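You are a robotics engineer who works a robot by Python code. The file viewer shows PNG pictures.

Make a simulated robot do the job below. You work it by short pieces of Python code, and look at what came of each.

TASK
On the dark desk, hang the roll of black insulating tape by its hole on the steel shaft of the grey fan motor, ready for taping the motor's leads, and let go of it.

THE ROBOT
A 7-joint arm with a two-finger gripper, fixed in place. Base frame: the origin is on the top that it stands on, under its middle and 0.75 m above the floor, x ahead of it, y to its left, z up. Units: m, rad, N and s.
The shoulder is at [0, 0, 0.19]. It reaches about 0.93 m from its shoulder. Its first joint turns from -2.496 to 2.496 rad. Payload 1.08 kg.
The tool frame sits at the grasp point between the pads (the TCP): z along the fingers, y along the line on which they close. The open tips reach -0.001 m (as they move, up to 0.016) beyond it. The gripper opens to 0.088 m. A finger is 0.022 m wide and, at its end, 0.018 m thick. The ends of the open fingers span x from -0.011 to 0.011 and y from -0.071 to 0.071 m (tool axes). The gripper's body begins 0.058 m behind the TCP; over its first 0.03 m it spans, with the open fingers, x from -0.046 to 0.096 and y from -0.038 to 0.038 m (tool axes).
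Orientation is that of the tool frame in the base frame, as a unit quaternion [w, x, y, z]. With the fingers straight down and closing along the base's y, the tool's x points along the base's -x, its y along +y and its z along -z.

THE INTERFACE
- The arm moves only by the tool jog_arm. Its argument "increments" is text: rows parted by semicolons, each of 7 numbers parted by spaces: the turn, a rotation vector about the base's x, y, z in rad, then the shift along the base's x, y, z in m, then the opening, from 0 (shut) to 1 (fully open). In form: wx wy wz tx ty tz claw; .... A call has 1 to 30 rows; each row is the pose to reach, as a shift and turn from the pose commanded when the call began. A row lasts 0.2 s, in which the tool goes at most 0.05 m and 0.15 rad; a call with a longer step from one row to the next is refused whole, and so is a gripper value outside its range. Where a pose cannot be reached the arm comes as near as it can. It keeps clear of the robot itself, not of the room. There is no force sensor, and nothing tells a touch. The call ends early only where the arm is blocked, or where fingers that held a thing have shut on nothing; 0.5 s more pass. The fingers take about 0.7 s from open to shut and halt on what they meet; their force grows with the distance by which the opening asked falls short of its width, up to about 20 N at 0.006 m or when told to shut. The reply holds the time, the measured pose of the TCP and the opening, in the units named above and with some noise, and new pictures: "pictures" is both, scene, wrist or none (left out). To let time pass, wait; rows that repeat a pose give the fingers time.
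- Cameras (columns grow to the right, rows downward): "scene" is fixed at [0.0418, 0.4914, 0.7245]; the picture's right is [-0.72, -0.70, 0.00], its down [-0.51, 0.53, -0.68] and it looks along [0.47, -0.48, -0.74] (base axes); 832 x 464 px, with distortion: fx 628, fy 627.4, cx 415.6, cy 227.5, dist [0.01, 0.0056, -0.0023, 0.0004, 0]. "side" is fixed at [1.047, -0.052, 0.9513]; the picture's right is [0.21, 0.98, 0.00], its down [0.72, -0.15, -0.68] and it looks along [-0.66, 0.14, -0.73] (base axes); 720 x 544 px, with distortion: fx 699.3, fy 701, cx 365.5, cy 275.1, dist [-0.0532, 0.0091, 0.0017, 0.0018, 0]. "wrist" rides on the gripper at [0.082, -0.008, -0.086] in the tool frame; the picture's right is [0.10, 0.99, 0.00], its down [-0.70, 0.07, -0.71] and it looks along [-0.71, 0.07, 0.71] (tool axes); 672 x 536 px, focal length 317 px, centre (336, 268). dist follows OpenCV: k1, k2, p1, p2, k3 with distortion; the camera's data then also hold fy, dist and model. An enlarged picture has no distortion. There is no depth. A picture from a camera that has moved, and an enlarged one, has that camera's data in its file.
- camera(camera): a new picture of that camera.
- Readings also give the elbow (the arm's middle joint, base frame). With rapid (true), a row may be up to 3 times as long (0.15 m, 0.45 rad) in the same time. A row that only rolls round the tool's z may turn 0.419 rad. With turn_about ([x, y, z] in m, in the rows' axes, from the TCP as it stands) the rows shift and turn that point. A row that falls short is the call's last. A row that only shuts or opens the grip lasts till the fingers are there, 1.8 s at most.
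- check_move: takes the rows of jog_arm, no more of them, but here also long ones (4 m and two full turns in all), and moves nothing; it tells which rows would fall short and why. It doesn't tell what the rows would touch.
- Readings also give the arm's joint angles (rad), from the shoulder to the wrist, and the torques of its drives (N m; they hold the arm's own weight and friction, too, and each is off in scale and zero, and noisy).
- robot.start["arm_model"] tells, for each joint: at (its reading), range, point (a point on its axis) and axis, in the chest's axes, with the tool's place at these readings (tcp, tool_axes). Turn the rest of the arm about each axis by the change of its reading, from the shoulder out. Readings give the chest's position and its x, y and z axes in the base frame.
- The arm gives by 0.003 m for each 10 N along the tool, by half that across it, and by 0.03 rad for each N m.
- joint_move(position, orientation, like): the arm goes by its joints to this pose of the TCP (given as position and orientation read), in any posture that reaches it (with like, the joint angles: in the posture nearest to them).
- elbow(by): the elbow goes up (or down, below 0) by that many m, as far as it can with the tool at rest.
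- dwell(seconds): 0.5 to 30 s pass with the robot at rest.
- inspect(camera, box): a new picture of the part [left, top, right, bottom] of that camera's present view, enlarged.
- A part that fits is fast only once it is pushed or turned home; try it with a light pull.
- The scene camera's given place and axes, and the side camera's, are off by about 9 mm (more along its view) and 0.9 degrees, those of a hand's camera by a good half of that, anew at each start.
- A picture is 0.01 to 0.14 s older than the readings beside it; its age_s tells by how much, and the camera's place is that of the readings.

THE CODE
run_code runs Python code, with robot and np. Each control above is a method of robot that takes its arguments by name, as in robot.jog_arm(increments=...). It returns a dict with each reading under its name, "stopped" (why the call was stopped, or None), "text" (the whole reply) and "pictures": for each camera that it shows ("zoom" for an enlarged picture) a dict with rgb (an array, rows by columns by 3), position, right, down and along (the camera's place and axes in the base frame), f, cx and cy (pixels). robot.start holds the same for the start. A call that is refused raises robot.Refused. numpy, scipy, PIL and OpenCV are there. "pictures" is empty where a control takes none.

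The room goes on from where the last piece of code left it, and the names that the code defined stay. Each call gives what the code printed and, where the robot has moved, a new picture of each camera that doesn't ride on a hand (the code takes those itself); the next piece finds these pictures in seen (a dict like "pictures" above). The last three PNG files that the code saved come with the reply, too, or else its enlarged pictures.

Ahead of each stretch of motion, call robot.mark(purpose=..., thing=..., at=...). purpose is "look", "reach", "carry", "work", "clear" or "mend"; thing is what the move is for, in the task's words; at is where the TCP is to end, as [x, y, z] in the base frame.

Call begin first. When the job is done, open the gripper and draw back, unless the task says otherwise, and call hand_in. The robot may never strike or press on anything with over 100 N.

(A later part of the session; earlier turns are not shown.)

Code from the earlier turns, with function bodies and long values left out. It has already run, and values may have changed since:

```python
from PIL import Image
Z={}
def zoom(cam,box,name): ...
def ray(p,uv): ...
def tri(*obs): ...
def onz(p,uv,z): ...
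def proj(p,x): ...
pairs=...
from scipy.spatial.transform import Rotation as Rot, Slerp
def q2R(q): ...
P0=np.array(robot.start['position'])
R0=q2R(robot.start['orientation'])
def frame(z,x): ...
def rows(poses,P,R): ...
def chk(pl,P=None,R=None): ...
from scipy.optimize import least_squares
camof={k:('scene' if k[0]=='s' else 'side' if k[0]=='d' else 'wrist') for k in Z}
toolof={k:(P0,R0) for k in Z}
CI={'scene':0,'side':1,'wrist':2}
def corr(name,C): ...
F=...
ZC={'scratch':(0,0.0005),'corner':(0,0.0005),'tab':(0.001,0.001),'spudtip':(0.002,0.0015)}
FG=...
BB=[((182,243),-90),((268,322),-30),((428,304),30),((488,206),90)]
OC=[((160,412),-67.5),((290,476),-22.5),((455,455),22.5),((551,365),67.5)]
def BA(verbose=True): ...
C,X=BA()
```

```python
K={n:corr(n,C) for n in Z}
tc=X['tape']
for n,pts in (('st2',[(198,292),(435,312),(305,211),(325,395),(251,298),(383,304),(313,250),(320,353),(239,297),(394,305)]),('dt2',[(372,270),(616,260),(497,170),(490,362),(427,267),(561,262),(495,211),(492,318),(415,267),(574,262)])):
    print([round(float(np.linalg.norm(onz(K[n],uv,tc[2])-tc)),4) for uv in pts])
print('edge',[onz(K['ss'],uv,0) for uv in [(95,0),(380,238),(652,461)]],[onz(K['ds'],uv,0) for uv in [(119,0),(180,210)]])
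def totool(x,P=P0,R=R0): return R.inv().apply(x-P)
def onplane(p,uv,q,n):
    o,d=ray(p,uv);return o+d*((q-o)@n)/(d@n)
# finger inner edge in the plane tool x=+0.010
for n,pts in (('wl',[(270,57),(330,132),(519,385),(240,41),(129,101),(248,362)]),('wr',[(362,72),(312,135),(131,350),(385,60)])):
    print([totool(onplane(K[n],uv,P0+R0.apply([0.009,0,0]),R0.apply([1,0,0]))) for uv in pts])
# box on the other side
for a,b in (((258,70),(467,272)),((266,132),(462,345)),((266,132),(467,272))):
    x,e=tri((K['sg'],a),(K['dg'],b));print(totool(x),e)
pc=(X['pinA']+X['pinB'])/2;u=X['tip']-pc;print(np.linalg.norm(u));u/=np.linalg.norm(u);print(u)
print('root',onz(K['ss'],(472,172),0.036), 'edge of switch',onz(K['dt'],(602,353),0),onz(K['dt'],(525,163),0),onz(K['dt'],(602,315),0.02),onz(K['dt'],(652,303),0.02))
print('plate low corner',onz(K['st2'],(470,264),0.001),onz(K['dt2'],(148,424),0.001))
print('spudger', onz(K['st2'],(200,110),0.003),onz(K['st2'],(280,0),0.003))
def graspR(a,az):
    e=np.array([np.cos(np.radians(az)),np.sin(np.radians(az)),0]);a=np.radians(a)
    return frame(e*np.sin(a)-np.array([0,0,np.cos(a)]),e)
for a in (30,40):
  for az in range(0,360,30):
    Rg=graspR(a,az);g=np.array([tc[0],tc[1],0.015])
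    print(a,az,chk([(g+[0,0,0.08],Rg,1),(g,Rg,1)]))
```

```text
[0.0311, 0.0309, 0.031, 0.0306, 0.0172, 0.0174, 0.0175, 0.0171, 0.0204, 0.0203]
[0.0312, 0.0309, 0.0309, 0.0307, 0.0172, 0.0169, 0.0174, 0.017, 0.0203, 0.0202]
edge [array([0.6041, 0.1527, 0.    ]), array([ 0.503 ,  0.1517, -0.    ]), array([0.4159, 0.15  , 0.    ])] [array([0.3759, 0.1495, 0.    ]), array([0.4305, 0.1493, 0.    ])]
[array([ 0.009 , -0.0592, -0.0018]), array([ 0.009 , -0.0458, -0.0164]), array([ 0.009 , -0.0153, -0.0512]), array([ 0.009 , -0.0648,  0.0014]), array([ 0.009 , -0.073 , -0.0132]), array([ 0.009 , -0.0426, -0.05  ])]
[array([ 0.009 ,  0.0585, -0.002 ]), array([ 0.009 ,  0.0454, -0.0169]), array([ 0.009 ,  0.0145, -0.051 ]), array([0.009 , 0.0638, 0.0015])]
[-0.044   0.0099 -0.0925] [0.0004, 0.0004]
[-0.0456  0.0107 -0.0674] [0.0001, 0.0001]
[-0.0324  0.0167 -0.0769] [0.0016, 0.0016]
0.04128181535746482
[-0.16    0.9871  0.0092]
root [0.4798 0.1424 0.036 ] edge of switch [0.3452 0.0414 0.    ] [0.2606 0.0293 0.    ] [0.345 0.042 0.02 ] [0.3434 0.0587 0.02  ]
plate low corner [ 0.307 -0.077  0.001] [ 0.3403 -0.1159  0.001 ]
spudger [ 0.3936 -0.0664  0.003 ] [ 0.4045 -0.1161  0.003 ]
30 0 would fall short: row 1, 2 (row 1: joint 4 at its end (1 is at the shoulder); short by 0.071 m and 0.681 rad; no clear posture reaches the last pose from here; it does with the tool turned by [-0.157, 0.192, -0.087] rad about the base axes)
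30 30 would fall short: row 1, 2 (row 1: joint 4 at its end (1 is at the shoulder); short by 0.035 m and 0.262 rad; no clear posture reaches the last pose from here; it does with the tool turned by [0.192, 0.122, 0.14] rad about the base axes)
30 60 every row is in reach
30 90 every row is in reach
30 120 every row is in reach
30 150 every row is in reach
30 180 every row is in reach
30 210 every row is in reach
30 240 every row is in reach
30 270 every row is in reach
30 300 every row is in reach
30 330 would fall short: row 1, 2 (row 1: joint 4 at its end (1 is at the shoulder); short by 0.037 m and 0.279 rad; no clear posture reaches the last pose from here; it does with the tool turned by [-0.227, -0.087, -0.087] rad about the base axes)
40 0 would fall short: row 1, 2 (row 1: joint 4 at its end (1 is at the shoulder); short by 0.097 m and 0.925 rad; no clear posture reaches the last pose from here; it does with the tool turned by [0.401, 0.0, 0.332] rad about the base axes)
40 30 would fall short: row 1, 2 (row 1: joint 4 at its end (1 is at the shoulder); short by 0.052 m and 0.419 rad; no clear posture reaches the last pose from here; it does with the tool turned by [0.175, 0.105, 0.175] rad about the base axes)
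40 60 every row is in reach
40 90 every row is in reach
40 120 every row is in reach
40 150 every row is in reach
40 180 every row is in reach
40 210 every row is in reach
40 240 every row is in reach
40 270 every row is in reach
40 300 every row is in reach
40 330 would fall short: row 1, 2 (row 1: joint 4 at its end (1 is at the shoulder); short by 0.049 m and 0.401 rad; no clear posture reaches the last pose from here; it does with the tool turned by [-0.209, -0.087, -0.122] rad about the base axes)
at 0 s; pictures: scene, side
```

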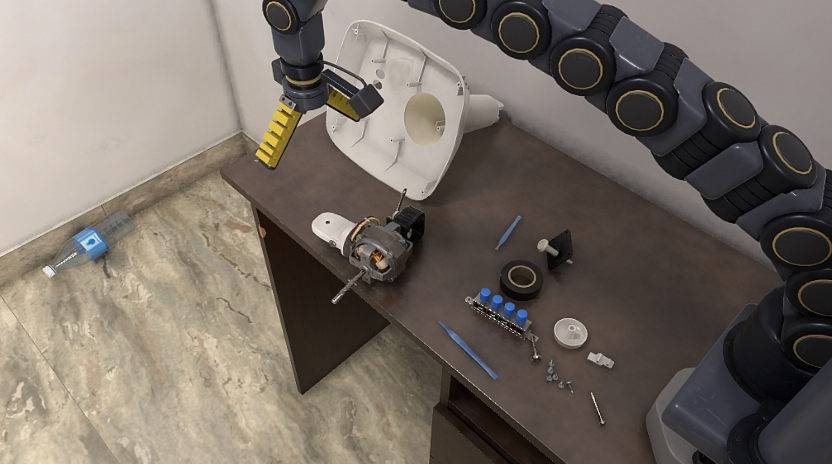

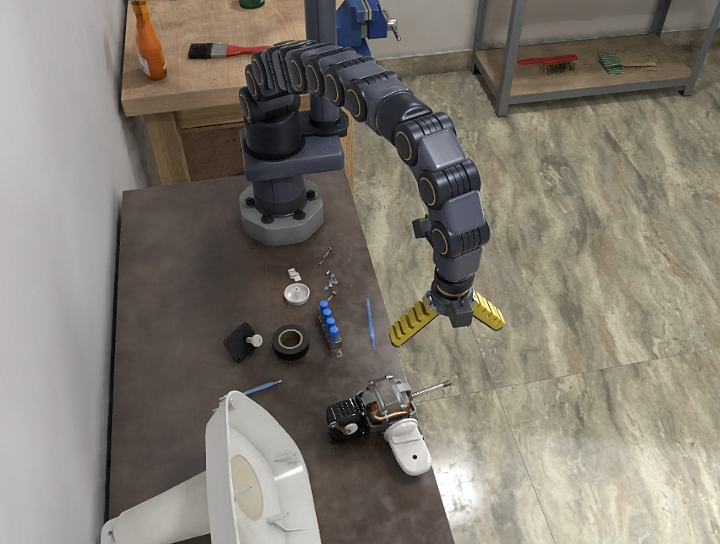

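```python
from scipy.spatial import cKDTree
tip=X['tip'];u=np.array([-0.162,0.9868,0.0]);w=np.array([u[1],-u[0],0]);k=np.array([0,0,1.])
def boxpts(lo,hi,s=0.002):
    g=np.meshgrid(*[np.linspace(a,b,max(2,int((b-a)/s)+1)) for a,b in zip(lo,hi)]);return np.stack(g,-1).reshape(-1,3)
def cyl(c,ax,r,h0,h1):
    p=boxpts([-r,-r,h0],[r,r,h1],0.0015);p=p[np.hypot(p[:,0],p[:,1])<=r]
    return frame(ax,[0.31,0.9,0.1]).apply(p)+c
pn=np.cross(X['hole2']-X['hole1'],X['hole3']-X['hole1']);pn/=np.linalg.norm(pn);pn*=np.sign(pn[2]);print(pn)
sd=X['blue1']-X['blue4'];sm_=(X['blue1']+X['blue4'])/2*[1,1,0]
OB={'gear':np.vstack([cyl(X['gear'],pn,0.0105,-0.005,0.0005),cyl(X['gear'],pn,0.005,-0.03,0)]),
'plate':frame(pn,X['hole2']-X['hole1']).apply(boxpts([-0.028,-0.024,-0.003],[0.028,0.024,0]))+(X['hole2']+X['hole3'])/2,
'switch':np.vstack([frame(k,sd).apply(boxpts([-0.043,-0.009,0],[0.043,0.009,0.023]))+sm_]+[cyl(X['blue4']+sd*i/3,k,0.0075,-0.016,0.001) for i in range(4)]),
'knob':cyl(X['knob']*[1,1,0],k,0.023,0,0.015),
'spud':frame(k,[0.24,-0.97,0]).apply(boxpts([0,-0.005,0],[0.11,0.005,0.005]))+X['spudtip']*[1,1,0]}
TR={n:cKDTree(p) for n,p in OB.items()}
def handpts(th):
    pts=[cyl(np.zeros(3),k,0.029,-0.1,-0.058),boxpts([-0.046,-0.013,-0.095],[-0.02,0.013,-0.066]),boxpts([0.06,-0.025,-0.11],[0.1,0.01,-0.066])]
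    p=np.array([0.008,-0.059]);N=39
    for i in range(N+1):
        an=np.radians(42-th*i/N);t=np.array([np.sin(an),np.cos(an)]);nn=np.array([t[1],-t[0]])
        for d in np.linspace(0,0.021-0.003*i/N,8):
            q=p+nn*d
            for s in (1,-1): pts.append(np.array([[x,s*q[0],q[1]] for x in np.linspace(-0.011,0.011,8)]))
        p=p+t*0.078/N
    return np.vstack(pts)
HP=np.vstack([handpts(25),handpts(47)])
for a in (25,30,35):
  for az in (60,75,90,105,120,225,240,255,270):
    W=graspR(a,az).apply(HP)+[tc[0],tc[1],0.021]
    print(a,az,{n:round(t.query(W)[0].min()*1000) for n,t in TR.items()},round(W[:,2].min(),4))
def hangR(a,b):
    a=np.radians(a);b=np.radians(b);e=-np.cos(b)*k+np.sin(b)*w
    return frame(-np.cos(a)*u+np.sin(a)*e,e)
Rg=graspR(30,120)
for a in (25,28,31,35):
  for b in (20,40,60,80,100):
    Rh=hangR(a,b);zz=Rh.apply([0,0,1])
    pl=[([0.32,-0.02,0.11],Rg,1),(tip+u*0.03+[0,0,0.05],Rh,1),(tip+u*0.035,Rh,1),(tip-u*0.02,Rh,1),(tip-u*0.02-[0,0,0.012],Rh,1),(tip-u*0.02-[0,0,0.012]-zz*0.06,Rh,1)]
    print(a,b,chk(pl)[:130])
```

```text
[0.6118 0.5194 0.5966]
25 60 {'gear': 14, 'plate': 22, 'switch': 14, 'knob': 22, 'spud': 15} 0.0035
25 75 {'gear': 16, 'plate': 22, 'switch': 27, 'knob': 21, 'spud': 9} 0.0035
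25 90 {'gear': 14, 'plate': 26, 'switch': 39, 'knob': 22, 'spud': 19} 0.0035
25 105 {'gear': 14, 'plate': 31, 'switch': 41, 'knob': 29, 'spud': 33} 0.0035
25 120 {'gear': 17, 'plate': 20, 'switch': 28, 'knob': 41, 'spud': 44} 0.0035
25 225 {'gear': 16, 'plate': 32, 'switch': 5, 'knob': 31, 'spud': 17} 0.0035
25 240 {'gear': 25, 'plate': 41, 'switch': 14, 'knob': 23, 'spud': 9} 0.0035
25 255 {'gear': 33, 'plate': 49, 'switch': 21, 'knob': 21, 'spud': 16} 0.0035
25 270 {'gear': 42, 'plate': 40, 'switch': 21, 'knob': 21, 'spud': 17} 0.0035
30 60 {'gear': 11, 'plate': 15, 'switch': 14, 'knob': 22, 'spud': 15} 0.0032
30 75 {'gear': 11, 'plate': 15, 'switch': 27, 'knob': 21, 'spud': 9} 0.0032
30 90 {'gear': 9, 'plate': 20, 'switch': 38, 'knob': 22, 'spud': 19} 0.0032
30 105 {'gear': 9, 'plate': 28, 'switch': 40, 'knob': 29, 'spud': 33} 0.0032
30 120 {'gear': 13, 'plate': 18, 'switch': 28, 'knob': 41, 'spud': 43} 0.0032
30 225 {'gear': 16, 'plate': 32, 'switch': 5, 'knob': 32, 'spud': 17} 0.0032
30 240 {'gear': 25, 'plate': 41, 'switch': 13, 'knob': 23, 'spud': 9} 0.0032
30 255 {'gear': 33, 'plate': 49, 'switch': 15, 'knob': 21, 'spud': 16} 0.0032
30 270 {'gear': 41, 'plate': 40, 'switch': 15, 'knob': 21, 'spud': 18} 0.0032
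35 60 {'gear': 8, 'plate': 8, 'switch': 14, 'knob': 23, 'spud': 15} 0.003
35 75 {'gear': 7, 'plate': 8, 'switch': 26, 'knob': 21, 'spud': 8} 0.003
35 90 {'gear': 4, 'plate': 14, 'switch': 38, 'knob': 22, 'spud': 19} 0.003
35 105 {'gear': 5, 'plate': 25, 'switch': 40, 'knob': 30, 'spud': 32} 0.003
35 120 {'gear': 9, 'plate': 16, 'switch': 27, 'knob': 40, 'spud': 42} 0.003
35 225 {'gear': 16, 'plate': 32, 'switch': 5, 'knob': 32, 'spud': 17} 0.003
35 240 {'gear': 24, 'plate': 41, 'switch': 11, 'knob': 23, 'spud': 8} 0.003
35 255 {'gear': 32, 'plate': 49, 'switch': 8, 'knob': 21, 'spud': 16} 0.003
35 270 {'gear': 40, 'plate': 39, 'switch': 8, 'knob': 21, 'spud': 18} 0.003
25 20 would fall short: row 3, 4, 6 (row 3: joint 2, 6 at its end (1 is at the shoulder); short by 0.049 m and 0.0 rad; no clear posture
25 40 would fall short: row 3 (row 3: joint 2 at its end (1 is at the shoulder); short by 0.01 m and 0.0 rad; another posture of the arm
25 60 would fall short: row 3 (row 3: joint 2 at its end (1 is at the shoulder); short by 0.008 m and 0.0 rad; another posture of the ar
25 80 would fall short: row 3, 4, 6 (row 3: joint 2 at its end (1 is at the shoulder); short by 0.027 m and 0.0 rad; no clear posture re
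25 100 would fall short: row 2, 3, 4, 5, 6 (row 2: joint 4 at its end (1 is at the shoulder); short by 0.201 m and 1.798 rad; no clear po
28 20 would fall short: row 3 (row 3: joint 2 at its end (1 is at the shoulder); short by 0.026 m and 0.0 rad; another posture of the ar
28 40 would fall short: row 5 (row 5: joint 2, 7 at its end (1 is at the shoulder); short by 0.013 m and 0.0 rad; another posture of the
28 60 every row is in reach
28 80 would fall short: row 3 (row 3: joint 2 at its end (1 is at the shoulder); short by 0.009 m and 0.0 rad; another posture of the ar
28 100 would fall short: row 2, 3, 4, 5, 6 (row 2: joint 4 at its end (1 is at the shoulder); short by 0.202 m and 1.798 rad; no clear po
31 20 every row is in reach
31 40 would fall short: row 4, 5, 6 (row 4: joint 2, 7 at its end (1 is at the shoulder); short by 0.009 m and 0.0 rad; another posture 
31 60 every row is in reach
31 80 every row is in reach
31 100 would fall short: row 2, 3, 4, 5, 6 (row 2: joint 4 at its end (1 is at the shoulder); short by 0.202 m and 1.763 rad; no clear po
35 20 every row is in reach
35 40 would fall short: row 4, 5, 6 (row 4: joint 2, 7 at its end (1 is at the shoulder); short by 0.019 m and 0.017 rad; another postur
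35 60 every row is in reach
35 80 every row is in reach
35 100 would fall short: row 2, 3, 4, 6 (row 2: joint 4 at its end (1 is at the shoulder); short by 0.201 m and 1.728 rad; no clear postu
at 0 s; pictures: scene, side
```

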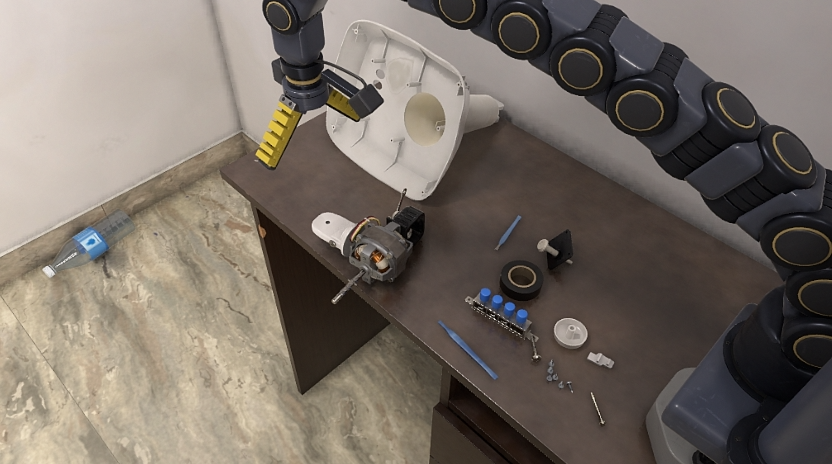

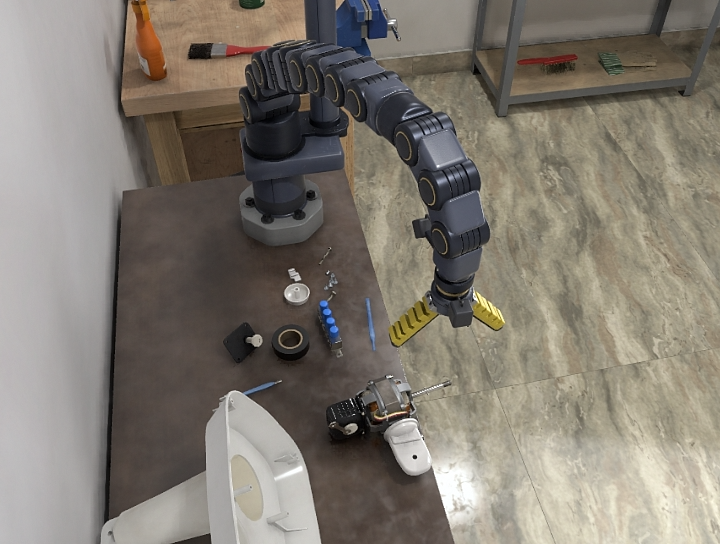

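```python
AM=robot.start['arm_model'];LIM=np.array(AM['range']);Q0=np.array(AM['at'])
def _r(ax,a):
    c,s=np.cos(a),np.sin(a)
    return np.array([[1,0,0],[0,c,-s],[0,s,c]]) if ax==0 else np.array([[c,0,s],[0,1,0],[-s,0,c]]) if ax==1 else np.array([[c,-s,0],[s,c,0],[0,0,1]])
def fk(q,pts=False):
    M=_r(2,-q[0]);p=np.array([0,0,0.2748]);L=[p]
    for ax,a,d in [(1,q[1],.056)]*3+[(0,q[2],.056)]*2+[(1,q[3],.056)]*4+[(2,q[4],.0537)]+[(1,q[5],.056)]*2+[(1,q[5],.06),(2,q[6],.1149)]:
        M=M@_r(ax,a);p=p+M[:,2]*d;L.append(p)
    return (p,M,np.array(L)) if pts else (p,M)
print(fk(Q0))
mid=LIM.mean(1);half=(LIM[:,1]-LIM[:,0])/2
def ik(P,R,q0,wm=0.002,wq=0.003):
    def f(q):
        p,M=fk(q)
        return np.concatenate([(p-P),0.3*Rot.from_matrix(M@R.as_matrix().T).as_rotvec(),wm*((q-mid)/half)**3,wq*(q-q0)])
    s=least_squares(f,np.clip(q0,LIM[:,0]+1e-4,LIM[:,1]-1e-4),bounds=(LIM[:,0],LIM[:,1]))
    return s.x,np.linalg.norm(s.fun[:6])
def follow(way,q,n=8,show=True):
    for (Pa,Ra),(Pb,Rb) in zip(way[:-1],way[1:]):
        sl=Slerp([0,1],Rot.concatenate([Ra,Rb]));em=0
        for t in np.linspace(0,1,n+1)[1:]:
            q,e=ik(Pa+(Pb-Pa)*t,sl(t),q);em=max(em,e)
        if show: print('  ',np.round(q,2),round(e,4),round(em,4))
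    return q
g=np.array([tc[0],tc[1],0.021])
for a,az,b in ((34,120,60),(34,120,40),(34,120,20),(34,245,60),(34,245,40),(34,245,20)):
    Rg=graspR(a,az);Rh=hangR(a,b);print(a,az,b,np.degrees((Rh*Rg.inv()).magnitude()))
    follow([(P0,R0),(g+0.08*k,Rg),(g,Rg),(g+0.08*k,Rg),(tip+u*0.035+0.05*k,Rh),(tip+u*0.035,Rh),(tip-u*0.02-0.012*k,Rh),(tip-u*0.02-0.012*k-Rh.apply(k)*0.07,Rh)],Q0)
```

```text
(array([0.5336, 0.1612, 0.2531]), array([[-1.    ,  0.0005, -0.    ],
       [ 0.0005,  1.    , -0.0001],
       [ 0.    , -0.0001, -1.    ]]))
34 120 60 114.77168683735353
   [ 0.16  0.29  0.25  0.43 -0.01  0.33  0.58] 0.0 0.0
   [0.11 0.37 0.27 0.41 0.06 0.29 0.45] 0.0 0.0
   [0.19 0.29 0.21 0.44 0.06 0.33 0.55] 0.0 0.0
   [-1.07  0.53  0.09  0.19  1.91 -0.5   0.35] 0.0 0.0001
   [-1.    0.59  0.04  0.15  1.94 -0.51  0.35] 0.0 0.0
   [-0.95  0.56  0.06  0.21  1.85 -0.47  0.52] 0.0 0.0
   [-1.06  0.55  0.05  0.21  1.96 -0.5   0.48] 0.0 0.0
34 120 40 104.78178975089337
   [ 0.16  0.29  0.25  0.43 -0.01  0.33  0.58] 0.0 0.0
   [0.11 0.37 0.27 0.41 0.06 0.29 0.45] 0.0 0.0
   [0.19 0.29 0.21 0.44 0.06 0.33 0.55] 0.0 0.0
   [-0.27  0.58 -0.43  0.07 -1.05  0.63  3.  ] 0.0001 0.008
   [-0.34  0.65 -0.38  0.03 -1.17  0.62  3.  ] 0.0001 0.0001
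   [-0.09  0.65 -0.47  0.06 -1.21  0.61  3.  ] 0.0159 0.0159
   [-0.19  0.65 -0.5   0.04 -1.18  0.66  3.  ] 0.0065 0.015
34 120 20 96.93867377915113
   [ 0.16  0.29  0.25  0.43 -0.01  0.33  0.58] 0.0 0.0
   [0.11 0.37 0.27 0.41 0.06 0.29 0.45] 0.0 0.0
   [0.19 0.29 0.21 0.44 0.06 0.33 0.55] 0.0 0.0
   [-0.58  0.56 -0.2   0.07 -0.86  0.61  2.62] 0.0001 0.0001
   [-0.91  0.61  0.03  0.03 -0.87  0.58  2.55] 0.0001 0.0001
   [-0.97  0.57  0.13  0.12 -0.91  0.49  2.65] 0.0 0.0001
   [-1.03  0.56  0.1   0.08 -0.86  0.55  2.59] 0.0 0.0
34 245 60 161.92000965285044
   [-0.16  0.28 -0.14  0.47 -0.32  0.28 -0.54] 0.0 0.0
   [-0.1   0.36 -0.2   0.45 -0.29  0.24 -0.44] 0.0 0.0
   [-0.15  0.28 -0.15  0.47 -0.28  0.28 -0.56] 0.0 0.0
   [-0.8   0.52 -0.1   0.2  -1.15  0.53 -2.76] 0.0001 0.0001
   [-0.9   0.58 -0.03  0.15 -1.19  0.52 -2.77] 0.0001 0.0001
   [-0.84  0.56 -0.01  0.22 -1.27  0.48 -2.61] 0.0 0.0
   [-0.95  0.55 -0.03  0.21 -1.15  0.51 -2.64] 0.0 0.0
34 245 40 175.98627472711556
   [-0.16  0.28 -0.14  0.47 -0.32  0.28 -0.54] 0.0 0.0
   [-0.1   0.36 -0.2   0.45 -0.29  0.24 -0.44] 0.0 0.0
   [-0.15  0.28 -0.15  0.47 -0.28  0.28 -0.56] 0.0 0.0
   [-0.76  0.49 -0.12  0.23 -1.    0.49 -3.  ] 0.0279 0.0279
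   [-0.7   0.54 -0.15  0.18 -1.01  0.51 -3.  ] 0.0245 0.0272
   [-0.63  0.54 -0.14  0.21 -1.06  0.48 -3.  ] 0.0053 0.0219
   [-0.73  0.52 -0.16  0.2  -0.95  0.51 -3.  ] 0.0123 0.0123
34 245 20 169.88557756480165
   [-0.16  0.28 -0.14  0.47 -0.32  0.28 -0.54] 0.0 0.0
   [-0.1   0.36 -0.2   0.45 -0.29  0.24 -0.44] 0.0 0.0
   [-0.15  0.28 -0.15  0.47 -0.28  0.28 -0.56] 0.0 0.0
   [-0.59  0.55 -0.19  0.07 -0.86  0.61  2.62] 0.0001 0.0001
   [-0.91  0.61  0.03  0.03 -0.87  0.58  2.55] 0.0001 0.0001
   [-0.97  0.57  0.13  0.12 -0.91  0.49  2.65] 0.0 0.0001
   [-1.03  0.56  0.1   0.08 -0.86  0.55  2.59] 0.0 0.0
at 0 s; pictures: none, as the robot has not moved
```

```python
import cv2
Pc=P0.copy();Rc=R0;Cc=1.0
def ease(t): return t*t*(3-2*t)
def bez(pts,t):
    pts=[np.array(p,float) for p in pts]
    while len(pts)>1: pts=[a+(b-a)*t for a,b in zip(pts[:-1],pts[1:])]
    return pts[0]
def path(ctrl,R1,c1,n,rs=(0,1)):
    sl=Slerp([0,1],Rot.concatenate([Rc,R1]));out=[]
    for i in range(1,n+1):
        t=i/n;s=ease(t);tr=ease(np.clip((t-rs[0])/(rs[1]-rs[0]),0,1))
        out.append((bez([Pc]+list(ctrl),s),sl(tr),Cc+(c1-Cc)*s))
    return out
def go(pl,pictures='none'):
    global Pc,Rc,Cc,last
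    t=chk(pl,Pc,Rc)
    if 'every row' not in t: print('NOT MOVED',t);return None
    last=robot.jog_arm(increments=rows(pl,Pc,Rc),pictures=pictures)
    Pc,Rc,Cc=np.array(pl[-1][0]),pl[-1][1],pl[-1][2]
    print(last['text']);print('stopped',last['stopped'],'err',np.array(last['position'])-Pc,(q2R(last['orientation'])*Rc.inv()).as_rotvec())
    return last
def shot(cam,name,box=None):
    r=robot.camera(camera=cam) if box is None else robot.inspect(camera=cam,box=[int(b) for b in box])
    p=r['pictures'][cam if box is None else 'zoom'];Image.fromarray(p['rgb']).save(name+'.png')
    Z[name]=p;camof[name]=cam;toolof[name]=(np.array(last['position']),q2R(last['orientation']));K[name]=corr(name,C)
    return p
S0=robot.start['pictures']
print('fan base corner',tri((S0['scene'],(467,85)),(S0['side'],(230,392))))
A=33;Rg=graspR(A,120);g=np.array([tc[0],tc[1],0.021])
back=-Rg.apply(k)*0.5+k*0.5;back/=back[2]
pre=g+back*0.05
pl=path([pre+back*0.09,pre],Rg,0.88,15,rs=(0,0.9))
robot.mark(purpose='reach',thing='roll of black insulating tape',at=g.tolist())
go(pl)
shot('wrist','w1');shot('scene','s1',[440,170,640,340]);shot('side','d1',[200,240,380,400]);
```

```text
fan base corner (array([ 0.5261, -0.1162,  0.1934]), [0.0032, 0.0032])
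t: 3.5
position: [0.329, -0.0353, 0.0705]
orientation: [-0.246, 0.478, 0.831, 0.14]
opening: 0.0772
joint angles: [0.138, 0.323, 0.269, 0.414, -0.023, 0.321, 0.545]
joint torques: [-0.53, -8.01, -0.9, 0.7, 0.29, 0.19, -0.09]
elbow: [0.3083, -0.1426, 0.419]
joints allow a turn about the tool's z of: [2.793, -3.665]
chest position: [-0.0001, 0.0001, 0.2748]
chest axes: [[1.0, 0.0, 0.0], [0.0, 1.0, 0.0], [0.0, 0.0, 1.0]]
stopped None err [ 0.0004  0.0016 -0.0005] [-0.0028  0.0013  0.004 ]
at 4 s; pictures: scene, side, w1.png, s1.png, d1.png
```

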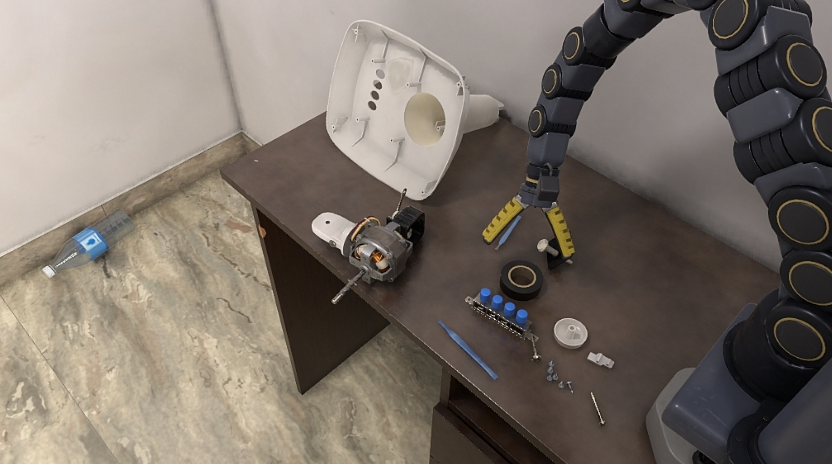

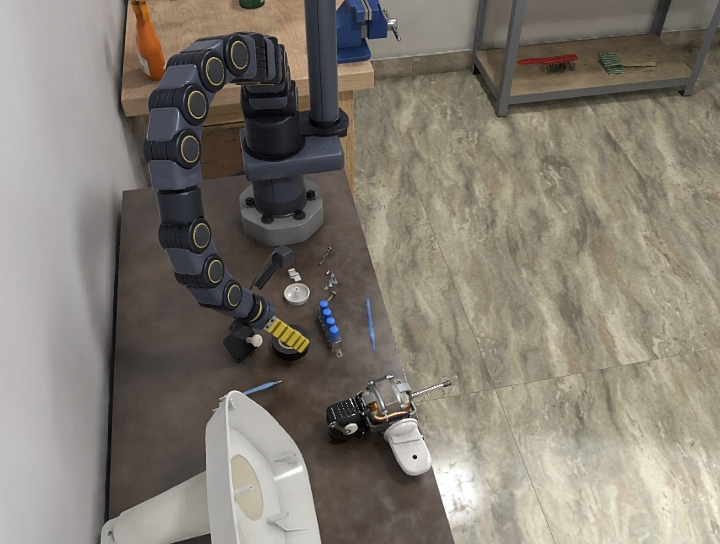

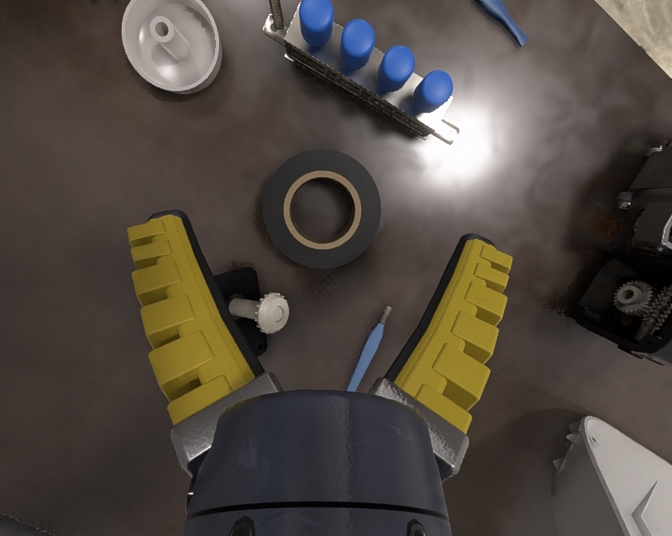

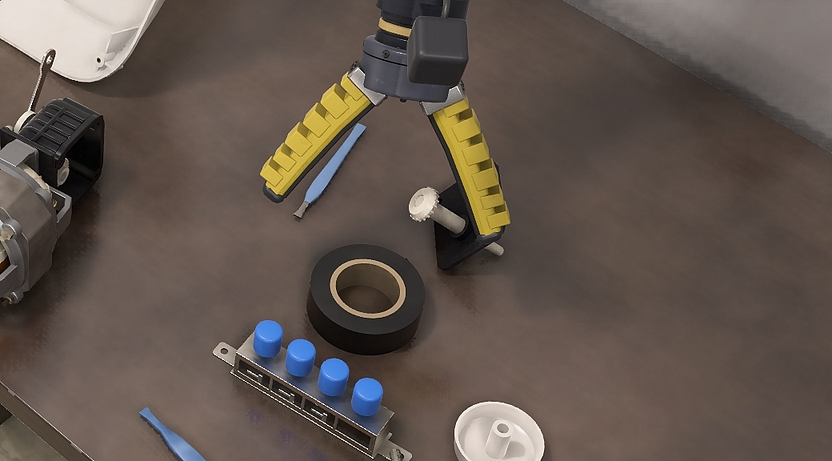

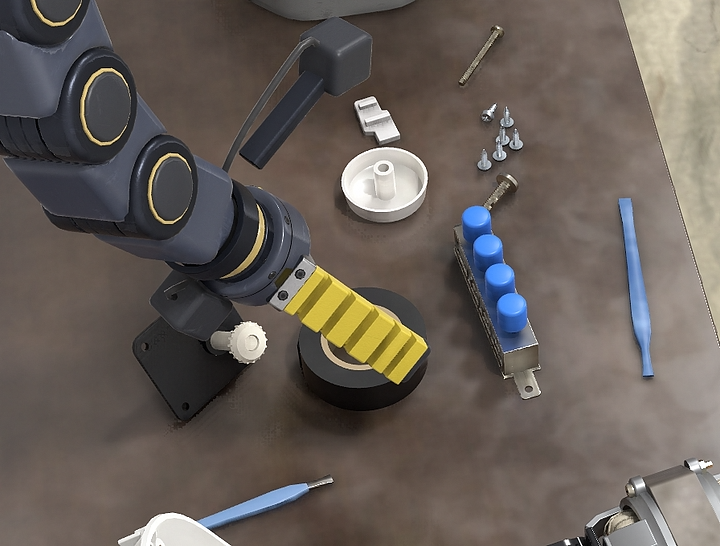

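```python
from scipy import ndimage as ndi
def ring(name,c0,rad):
    im=Z[name]['rgb'].astype(float);gch=im[...,0]
    inn=[];out=[]
    for an in np.linspace(0,2*np.pi,90,endpoint=False):
        d=np.array([np.cos(an),np.sin(an)]);rr=np.arange(rad*0.45,rad*1.3,0.25);P=np.array(c0)+rr[:,None]*d
        v=ndi.map_coordinates(gch,[P[:,1],P[:,0]],order=1);dv=ndi.gaussian_filter1d(v,3,order=1)
        inn.append(P[dv.argmax()]);out.append(P[dv.argmin()])
    return np.array(inn),np.array(out)
def circ(P):
    A_=np.c_[2*P[:,:2],np.ones(len(P))];s=np.linalg.lstsq(A_,(P[:,:2]**2).sum(1),rcond=None)[0];return s[:2],np.sqrt(s[2]+s[:2]@s[:2])
i_,o_=ring('w1',(322,210),39)
for P in (i_,o_):
    c,r=circ(np.array([onz(K['w1'],uv,0.019) for uv in P]));print(c,r)
uvc=proj(K['w1'],[*c,0.019]);print(uvc)
F['tape'].append(('w1',tuple(uvc)));F['gear'].append(('w1',(279,313)));F['knob'].append(('w1',(161,27)));F['spudtip'].append(('w1',(389,307)))
C,X=BA();K={n:corr(n,C) for n in Z}
P1,R1=toolof['w1']
print([totool(onplane(K['w1'],uv,P1+R1.apply([0.009,0,0]),R1.apply([1,0,0])),P1,R1) for uv in [(178,210),(187,215),(203,255),(222,298),(262,373),(472,233),(462,238),(444,272),(386,376)]])
```

```text
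[ 0.3206 -0.0223] 0.01698838638891676
[ 0.3206 -0.0222] 0.020200877642873812
[322.2211 210.5748]
cost 21.37803861822359 142
[[ 0.0029 -0.0044 -0.0153  0.0025  0.0003 -0.0127]
 [-0.0015  0.0004  0.0075 -0.0009  0.0032 -0.0093]
 [ 0.0027  0.0026 -0.0009 -0.0002  0.0085  0.0061]]
[ 0.0098  0.0719 -0.0161  0.06    0.0566  0.0844]
tip [0.4693 0.2084 0.0377] [0.0008 0.0008 0.001 ] [[-2.1, 0.3], [-1.8, -0.3]]
thread [0.4715 0.194  0.0373] [0.0008 0.0007 0.001 ] [[-0.9, 0.2], [-0.8, -0.2]]
pinA [0.4832 0.169  0.0371] [0.0008 0.0007 0.001 ] [[1.4, -0.7], [1.7, 0.7], [0.2, -0.6]]
pinB [0.4687 0.1664 0.0373] [0.0007 0.0007 0.001 ] [[0.6, -0.2], [0.6, 0.2]]
whitehole [0.5845 0.1212 0.0445] [0.001  0.0009 0.0012] [[0.1, -0.1], [0.6, 0.1], [-0.5, -0.2]]
link [0.5285 0.0133 0.0746] [0.0008 0.001  0.0012] [[0.1, -0.7], [-2.1, -0.5], [1.4, -0.0]]
tape [ 0.3217 -0.0235  0.0192] [0.0006 0.0007 0.0011] [[0.3, 0.0], [0.2, 0.0], [0.3, 0.3]]
gear [ 0.3314 -0.0765  0.0405] [0.0007 0.0008 0.0011] [[-0.9, 0.6], [-0.1, -0.3], [-0.8, 2.0]]
hole1 [ 0.3208 -0.1266  0.0362] [0.0008 0.0009 0.0012] [[0.3, -0.1], [0.2, 0.2]]
hole2 [ 0.2923 -0.0931  0.0362] [0.0007 0.0008 0.0012] [[0.2, -0.1], [0.1, 0.1]]
hole3 [ 0.3374 -0.1125  0.0069] [0.0008 0.0009 0.0012] [[-0.7, 0.3], [-0.6, -0.3]]
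scratch [0.8237 0.0915 0.    ] [0.0029 0.002  0.0005] [[0.0, 0.7], [-0.5, 1.0]]
corner [0.8489 0.1512 0.    ] [0.003  0.0019 0.0005] [[-0.0, 0.6], [-0.6, 0.8]]
skirt [ 1.6839 -0.3227 -0.6524] [0.0624 0.0308 0.0505] [[-0.1, -0.4], [0.4, -1.4]]
knob [0.2173 0.0015 0.0227] [0.0008 0.0007 0.0011] [[0.2, -0.1], [0.9, -0.3], [-0.4, 0.9]]
tab [0.3561 0.0522 0.0016] [0.0007 0.0007 0.0009] [[0.6, 0.2], [0.3, 0.6]]
blue1 [0.3323 0.049  0.0401] [0.0007 0.0007 0.0011] [[0.3, -0.1], [0.2, 0.1]]
blue4 [0.274  0.0411 0.04  ] [0.0007 0.0006 0.0011] [[0.4, -0.2], [0.4, 0.2]]
spudtip [ 0.3892 -0.0481  0.002 ] [0.0007 0.0009 0.001 ] [[0.0, -0.6], [-0.1, 0.2], [-0.2, -1.4]]
[array([ 0.009 , -0.0532,  0.0079]), array([ 0.009 , -0.0492,  0.0054]), array([ 0.009 , -0.0383, -0.0143]), array([ 0.009 , -0.0285, -0.0309]), array([ 0.009 , -0.0142, -0.0524]), array([0.009 , 0.0567, 0.0081]), array([0.009 , 0.0516, 0.0045]), array([ 0.009 ,  0.0397, -0.0145]), array([ 0.009 ,  0.0155, -0.0519])]
at 4 s; pictures: none, as the robot has not moved
```

```python
tc=X['tape'].copy()
g=np.array([0.3213,-0.0238,0.0203])
robot.mark(purpose='reach',thing='roll of black insulating tape',at=g.tolist())
pl=path([g],Rg,0.88,6)+[(g,Rg,0.0)]
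go(pl)
shot('wrist','w2');shot('scene','s2',[460,215,600,325]);shot('side','d2',[220,285,350,395]);
```

```text
t: 6.0
position: [0.3228, -0.0232, 0.0172]
orientation: [-0.246, 0.478, 0.831, 0.14]
opening: 0.0565
joint angles: [0.08, 0.37, 0.298, 0.41, 0.002, 0.281, 0.483]
joint torques: [-0.5, -7.69, -0.68, 0.75, 0.24, 0.09, -0.09]
elbow: [0.3217, -0.1351, 0.3742]
joints allow a turn about the tool's z of: [2.793, -3.491]
chest position: [-0.0001, 0.0001, 0.2748]
chest axes: [[1.0, 0.0, 0.0], [0.0, 1.0, 0.0], [0.0, 0.0, 1.0]]
stopped None err [ 0.0015  0.0006 -0.0031] [-0.0028  0.0013  0.004 ]
at 6 s; pictures: scene, side, w2.png, s2.png, d2.png
```

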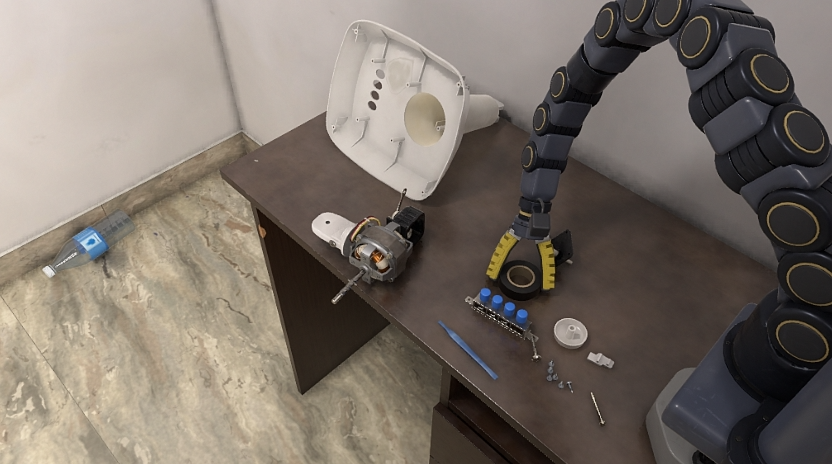

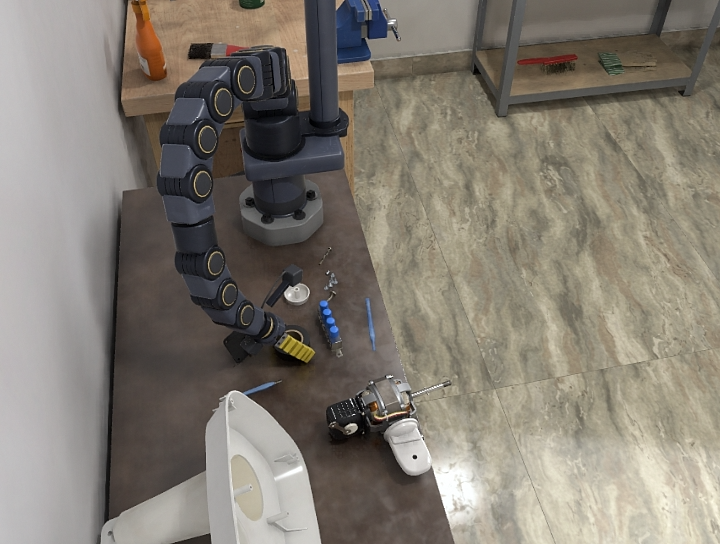

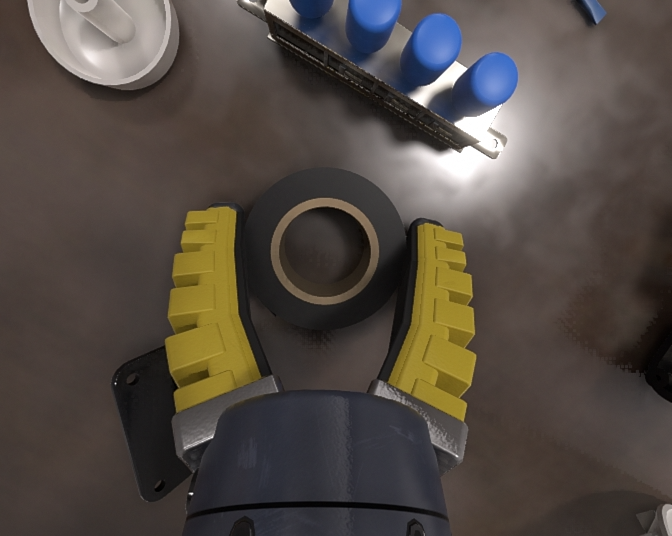

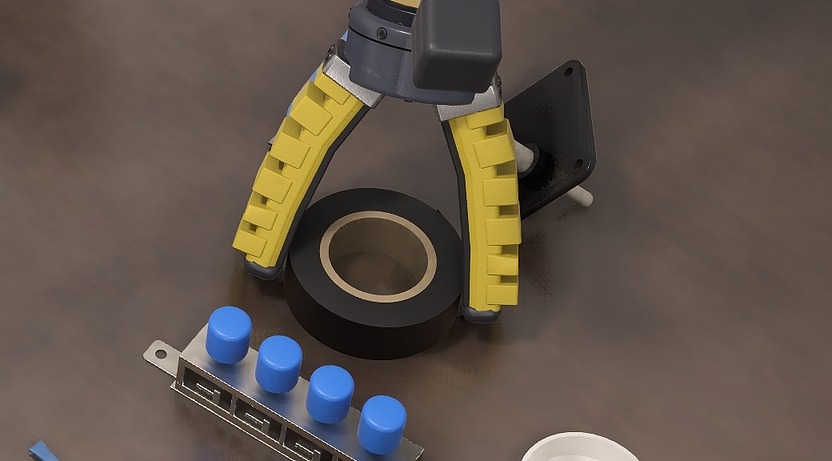

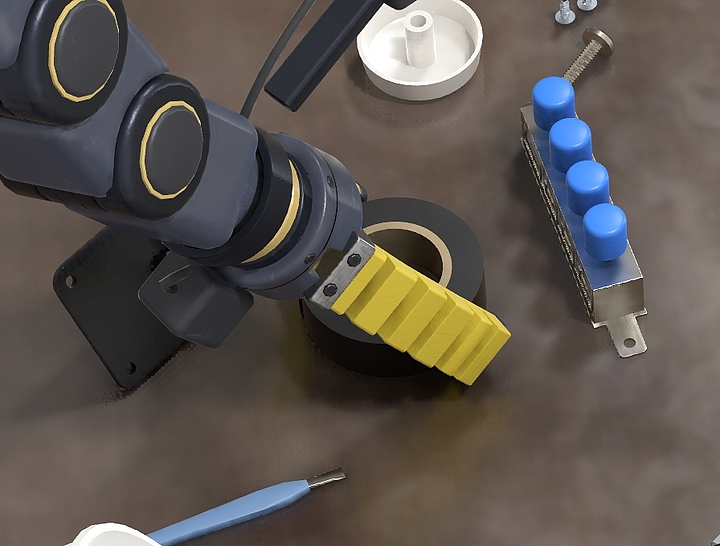

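```python
def fit_tape(obs,c0,n0):
    # obs: (name, pixel points, radius); circle pose in the base frame
    B=frame(n0,[0.3,0.5,0.81]).as_matrix()
    def un(x):
        n=B[:,2]+B[:,0]*x[3]+B[:,1]*x[4];return x[:3],n/np.linalg.norm(n)
    def f(x):
        c,n=un(x);r=[]
        for nm,P,rad in obs: r+=[np.linalg.norm(onplane(K[nm],uv,c,n)-c)-rad for uv in P]
        return np.array(r)*1000
    s=least_squares(f,np.r_[c0,0,0],loss='cauchy',f_scale=0.3,x_scale=[.001]*3+[.03]*2)
    return (*un(s.x),np.median(np.abs(s.fun)))
def tape_in_hand(name,c0=(325,251)):
    i_,o_=ring(name,c0,53);P,R=toolof[name]
    c,n,e=fit_tape([(name,i_,0.0171),(name,o_,0.02025)],P,R.apply([0.545,0,-0.839]))
    print(name,'px',circ(o_),'top centre',c,'n',n,'tool',totool(c,P,R),R.inv().apply(n),e);return c,n
tape_in_hand('w2')
tip=X['tip'];print(tip)
lift=g+np.array([0.002,0.004,0.07])
q=np.array(last['joint angles'])
for b in (15,20,25):
    Rh=hangR(A+2,b);preh=tip+u*0.04
    Pk,Rk=Pc,Rc;Pc=lift
    pl=path([lift+[0.005,0.03,0.06],[0.37,0.25,0.15],preh+[-0.005,0.02,0.03],preh],Rh,0,20,rs=(0,0.95));Pc=Pk
    full=[(lift,Rg,0)]+pl+[(tip-u*0.015,Rh,0),(tip-u*0.015-k*0.012,Rh,0),(tip-u*0.015-k*0.012-Rh.apply(k)*0.08,Rh,0)]
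    print(b,chk(full,Pc,Rc))
    qq=q
    for i,(p,r,_) in enumerate(full):
        qq,e=ik(p,r,qq)
        if i%4==0 or i>20: print('  ',p,np.round(qq,2),round(e,4))
robot.mark(purpose='carry',thing='roll of black insulating tape',at=(tip-u*0.016-k*0.012).tolist())
go(path([g+[0,0,0.04],lift],Rg,0,6))
shot('wrist','w3');tape_in_hand('w3');shot('scene','s3',[440,170,640,340]);shot('side','d3',[200,240,380,400]);
```

```text
w2 px (array([324.3457, 250.7301]), np.float64(53.8753600824857)) top centre [ 0.3222 -0.024   0.02  ] n [-0.0068 -0.0187  0.9998] tool [ 0.0013 -0.001  -0.0026] [ 0.5323 -0.0178 -0.8463] 0.029281480716453548
[0.4693 0.2084 0.0377]
15 every row is in reach
   [ 0.3233 -0.0198  0.0903] [0.15 0.3  0.25 0.44 0.   0.31 0.58] 0.0
   [0.3278 0.0044 0.1113] [0.11 0.24 0.16 0.49 0.07 0.24 0.75] 0.0
   [0.3571 0.1126 0.1286] [-0.25  0.21 -0.13  0.5   0.4   0.17  1.28] 0.0
   [0.4146 0.2252 0.0978] [-0.24  0.36 -0.42  0.26 -0.09  0.38  2.38] 0.0
   [0.4559 0.253  0.053 ] [-0.68  0.56 -0.11  0.08 -0.75  0.57  2.53] 0.0001
   [0.4628 0.2479 0.0377] [-0.84  0.64 -0.01 -0.02 -0.85  0.61  2.4 ] 0.0002
   [0.4717 0.1936 0.0377] [-0.89  0.56  0.08  0.12 -0.87  0.51  2.55] 0.0
   [0.4717 0.1936 0.0257] [-0.89  0.57  0.08  0.1  -0.86  0.51  2.55] 0.0
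   [0.4494 0.2564 0.07  ] [-0.93  0.58  0.03  0.04 -0.82  0.6   2.46] 0.0001
20 every row is in reach
   [ 0.3233 -0.0198  0.0903] [0.15 0.3  0.25 0.44 0.   0.31 0.58] 0.0
   [0.3278 0.0044 0.1113] [0.12 0.24 0.16 0.49 0.07 0.23 0.75] 0.0
   [0.3571 0.1126 0.1286] [-0.26  0.2  -0.12  0.51  0.41  0.15  1.28] 0.0
   [0.4146 0.2252 0.0978] [-0.24  0.35 -0.44  0.27 -0.08  0.36  2.45] 0.0
   [0.4559 0.253  0.053 ] [-0.64  0.54 -0.15  0.1  -0.77  0.55  2.65] 0.0
   [0.4628 0.2479 0.0377] [-0.89  0.61  0.01  0.03 -0.86  0.58  2.55] 0.0001
   [0.4717 0.1936 0.0377] [-0.93  0.55  0.1   0.14 -0.92  0.49  2.67] 0.0
   [0.4717 0.1936 0.0257] [-0.95  0.56  0.11  0.12 -0.91  0.49  2.66] 0.0
   [0.4456 0.2558 0.0688] [-1.    0.56  0.07  0.08 -0.85  0.56  2.6 ] 0.0
25 every row is in reach
   [ 0.3233 -0.0198  0.0903] [0.15 0.3  0.25 0.44 0.   0.31 0.58] 0.0
   [0.3278 0.0044 0.1113] [0.12 0.24 0.17 0.5  0.07 0.23 0.74] 0.0
   [0.3571 0.1126 0.1286] [-0.27  0.2  -0.11  0.52  0.42  0.13  1.27] 0.0
   [0.4146 0.2252 0.0978] [-0.24  0.34 -0.46  0.29 -0.07  0.33  2.51] 0.0
   [0.4559 0.253  0.053 ] [-0.6   0.54 -0.19  0.12 -0.79  0.53  2.77] 0.0
   [0.4628 0.2479 0.0377] [-0.91  0.59  0.02  0.06 -0.89  0.55  2.68] 0.0001
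   [0.4717 0.1936 0.0377] [-0.97  0.54  0.13  0.16 -0.97  0.47  2.79] 0.0
   [0.4717 0.1936 0.0257] [-1.    0.56  0.14  0.14 -0.96  0.47  2.77] 0.0
   [0.442  0.2552 0.0673] [-1.07  0.55  0.11  0.11 -0.89  0.54  2.72] 0.0
t: 7.6
position: [0.3257, -0.0193, 0.0894]
orientation: [-0.246, 0.478, 0.831, 0.14]
opening: 0.056
joint angles: [0.136, 0.298, 0.25, 0.433, 0.0, 0.314, 0.583]
joint torques: [-0.86, -7.89, -0.68, 0.56, 0.38, 0.18, -0.08]
elbow: [0.3039, -0.1304, 0.4362]
joints allow a turn about the tool's z of: [2.793, -3.84]
chest position: [-0.0001, 0.0001, 0.2748]
chest axes: [[1.0, 0.0, 0.0], [0.0, 1.0, 0.0], [0.0, 0.0, 1.0]]
stopped None err [ 0.0024  0.0005 -0.0009] [-0.0028  0.0013  0.004 ]
w3 px (array([324.3626, 250.6716]), np.float64(53.86702119538538)) top centre [ 0.3248 -0.0195  0.0895] n [-0.0058 -0.0033  1.    ] tool [ 0.0003 -0.0009  0.    ] [ 0.5432 -0.0092 -0.8396] 0.030351366788899242
at 8 s; pictures: scene, side, w3.png, s3.png, d3.png
```

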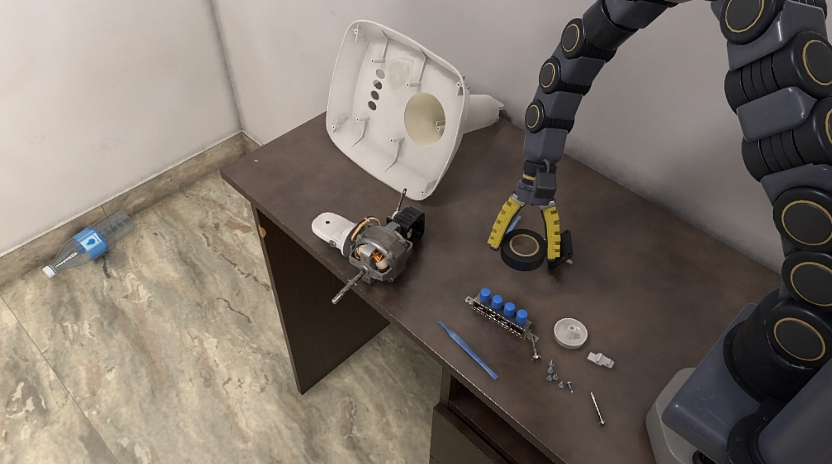

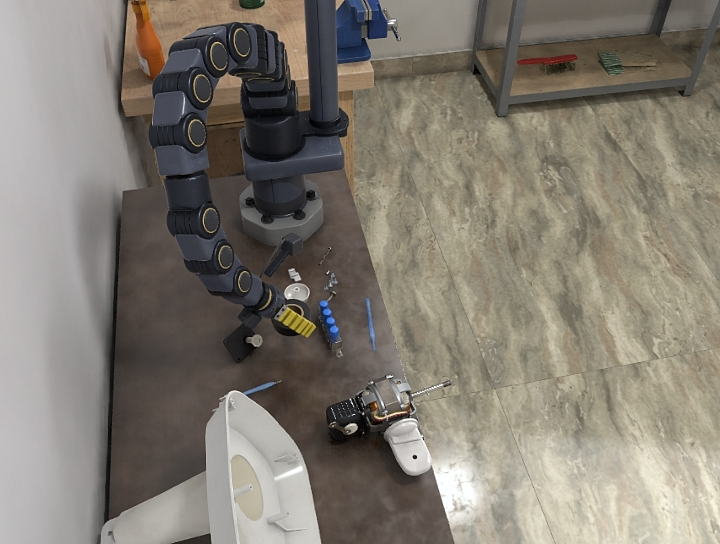

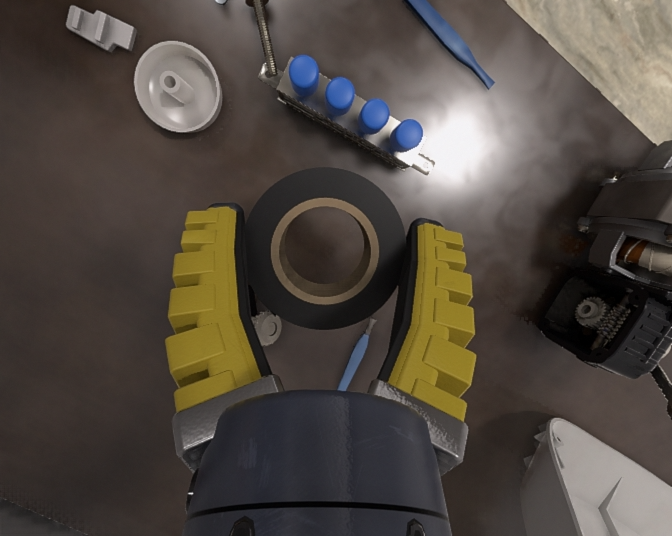

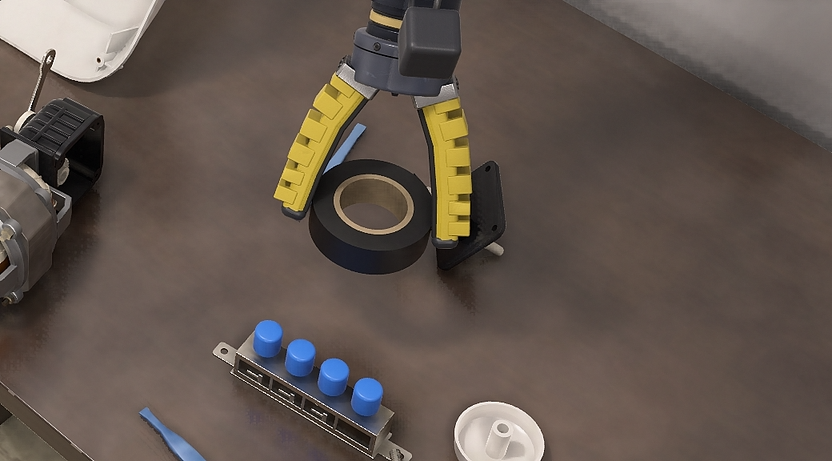

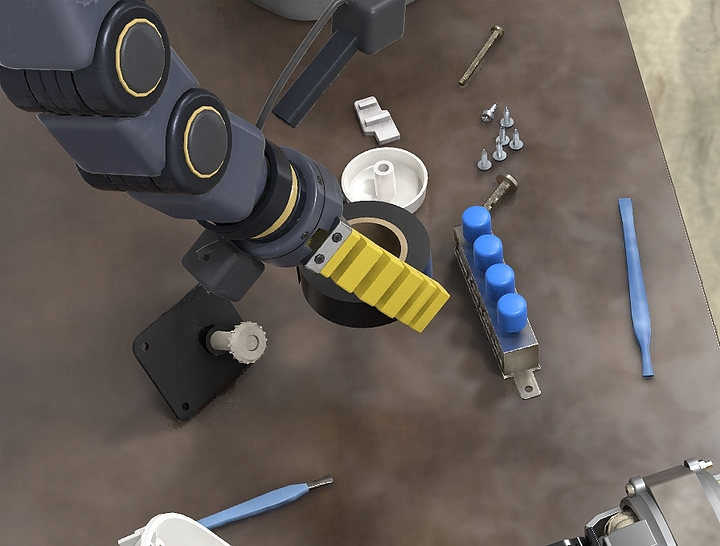

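```python
Rh=hangR(34,20);preh=tip+u*0.038
pl=path([Pc+[0.005,0.03,0.05],[0.37,0.25,0.15],preh+[-0.005,0.02,0.03],preh],Rh,0,22,rs=(0,0.95))
ntool=np.array([0.543,0,-0.84])
TP=np.vstack([cyl(np.zeros(3),ntool,0.031,-0.019,0),handpts(35)])
shaft=cKDTree(np.vstack([cyl(tip,u,0.004,-0.067,0),cyl(tip,u,0.05,-0.075,-0.067)]))
print([round(shaft.query(r.apply(TP[::7])+p)[0].min(),3) for p,r,_ in pl])
go(pl)
shot('wrist','w4');tape_in_hand('w4');shot('scene','s4',[250,210,430,360]);shot('side','d4',[370,320,530,450]);
```

```text
[np.float64(0.131), np.float64(0.13), np.float64(0.126), np.float64(0.12), np.float64(0.11), np.float64(0.096), np.float64(0.08), np.float64(0.066), np.float64(0.056), np.float64(0.051), np.float64(0.055), np.float64(0.062), np.float64(0.048), np.float64(0.038), np.float64(0.034), np.float64(0.031), np.float64(0.028), np.float64(0.026), np.float64(0.023), np.float64(0.021), np.float64(0.019), np.float64(0.019)]
t: 12.3
position: [0.4649, 0.2455, 0.0372]
orientation: [0.451, 0.625, 0.611, -0.182]
opening: 0.056
joint angles: [-0.672, 0.623, -0.133, 0.01, -0.92, 0.611, 2.578]
joint torques: [-0.16, -10.08, -0.51, -0.95, -0.79, 0.29, -0.11]
elbow: [0.269, 0.2984, 0.2393]
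joints allow a turn about the tool's z of: [0.349, -5.585]
chest position: [-0.0001, 0.0001, 0.2748]
chest axes: [[1.0, 0.0, 0.0], [0.0, 1.0, 0.0], [0.0, 0.0, 1.0]]
stopped None err [ 0.0017 -0.0004 -0.0005] [0.0017 0.0012 0.0013]
w4 px (array([323.8277, 238.0327]), np.float64(43.22402250821935)) top centre [0.4664 0.2353 0.0329] n [-0.2421  0.8779  0.4131] tool [-0.0024 -0.0016  0.0108] [ 0.1593  0.0506 -0.9859] 0.6384221136709525
at 12 s; pictures: scene, side, w4.png, s4.png, d4.png
```

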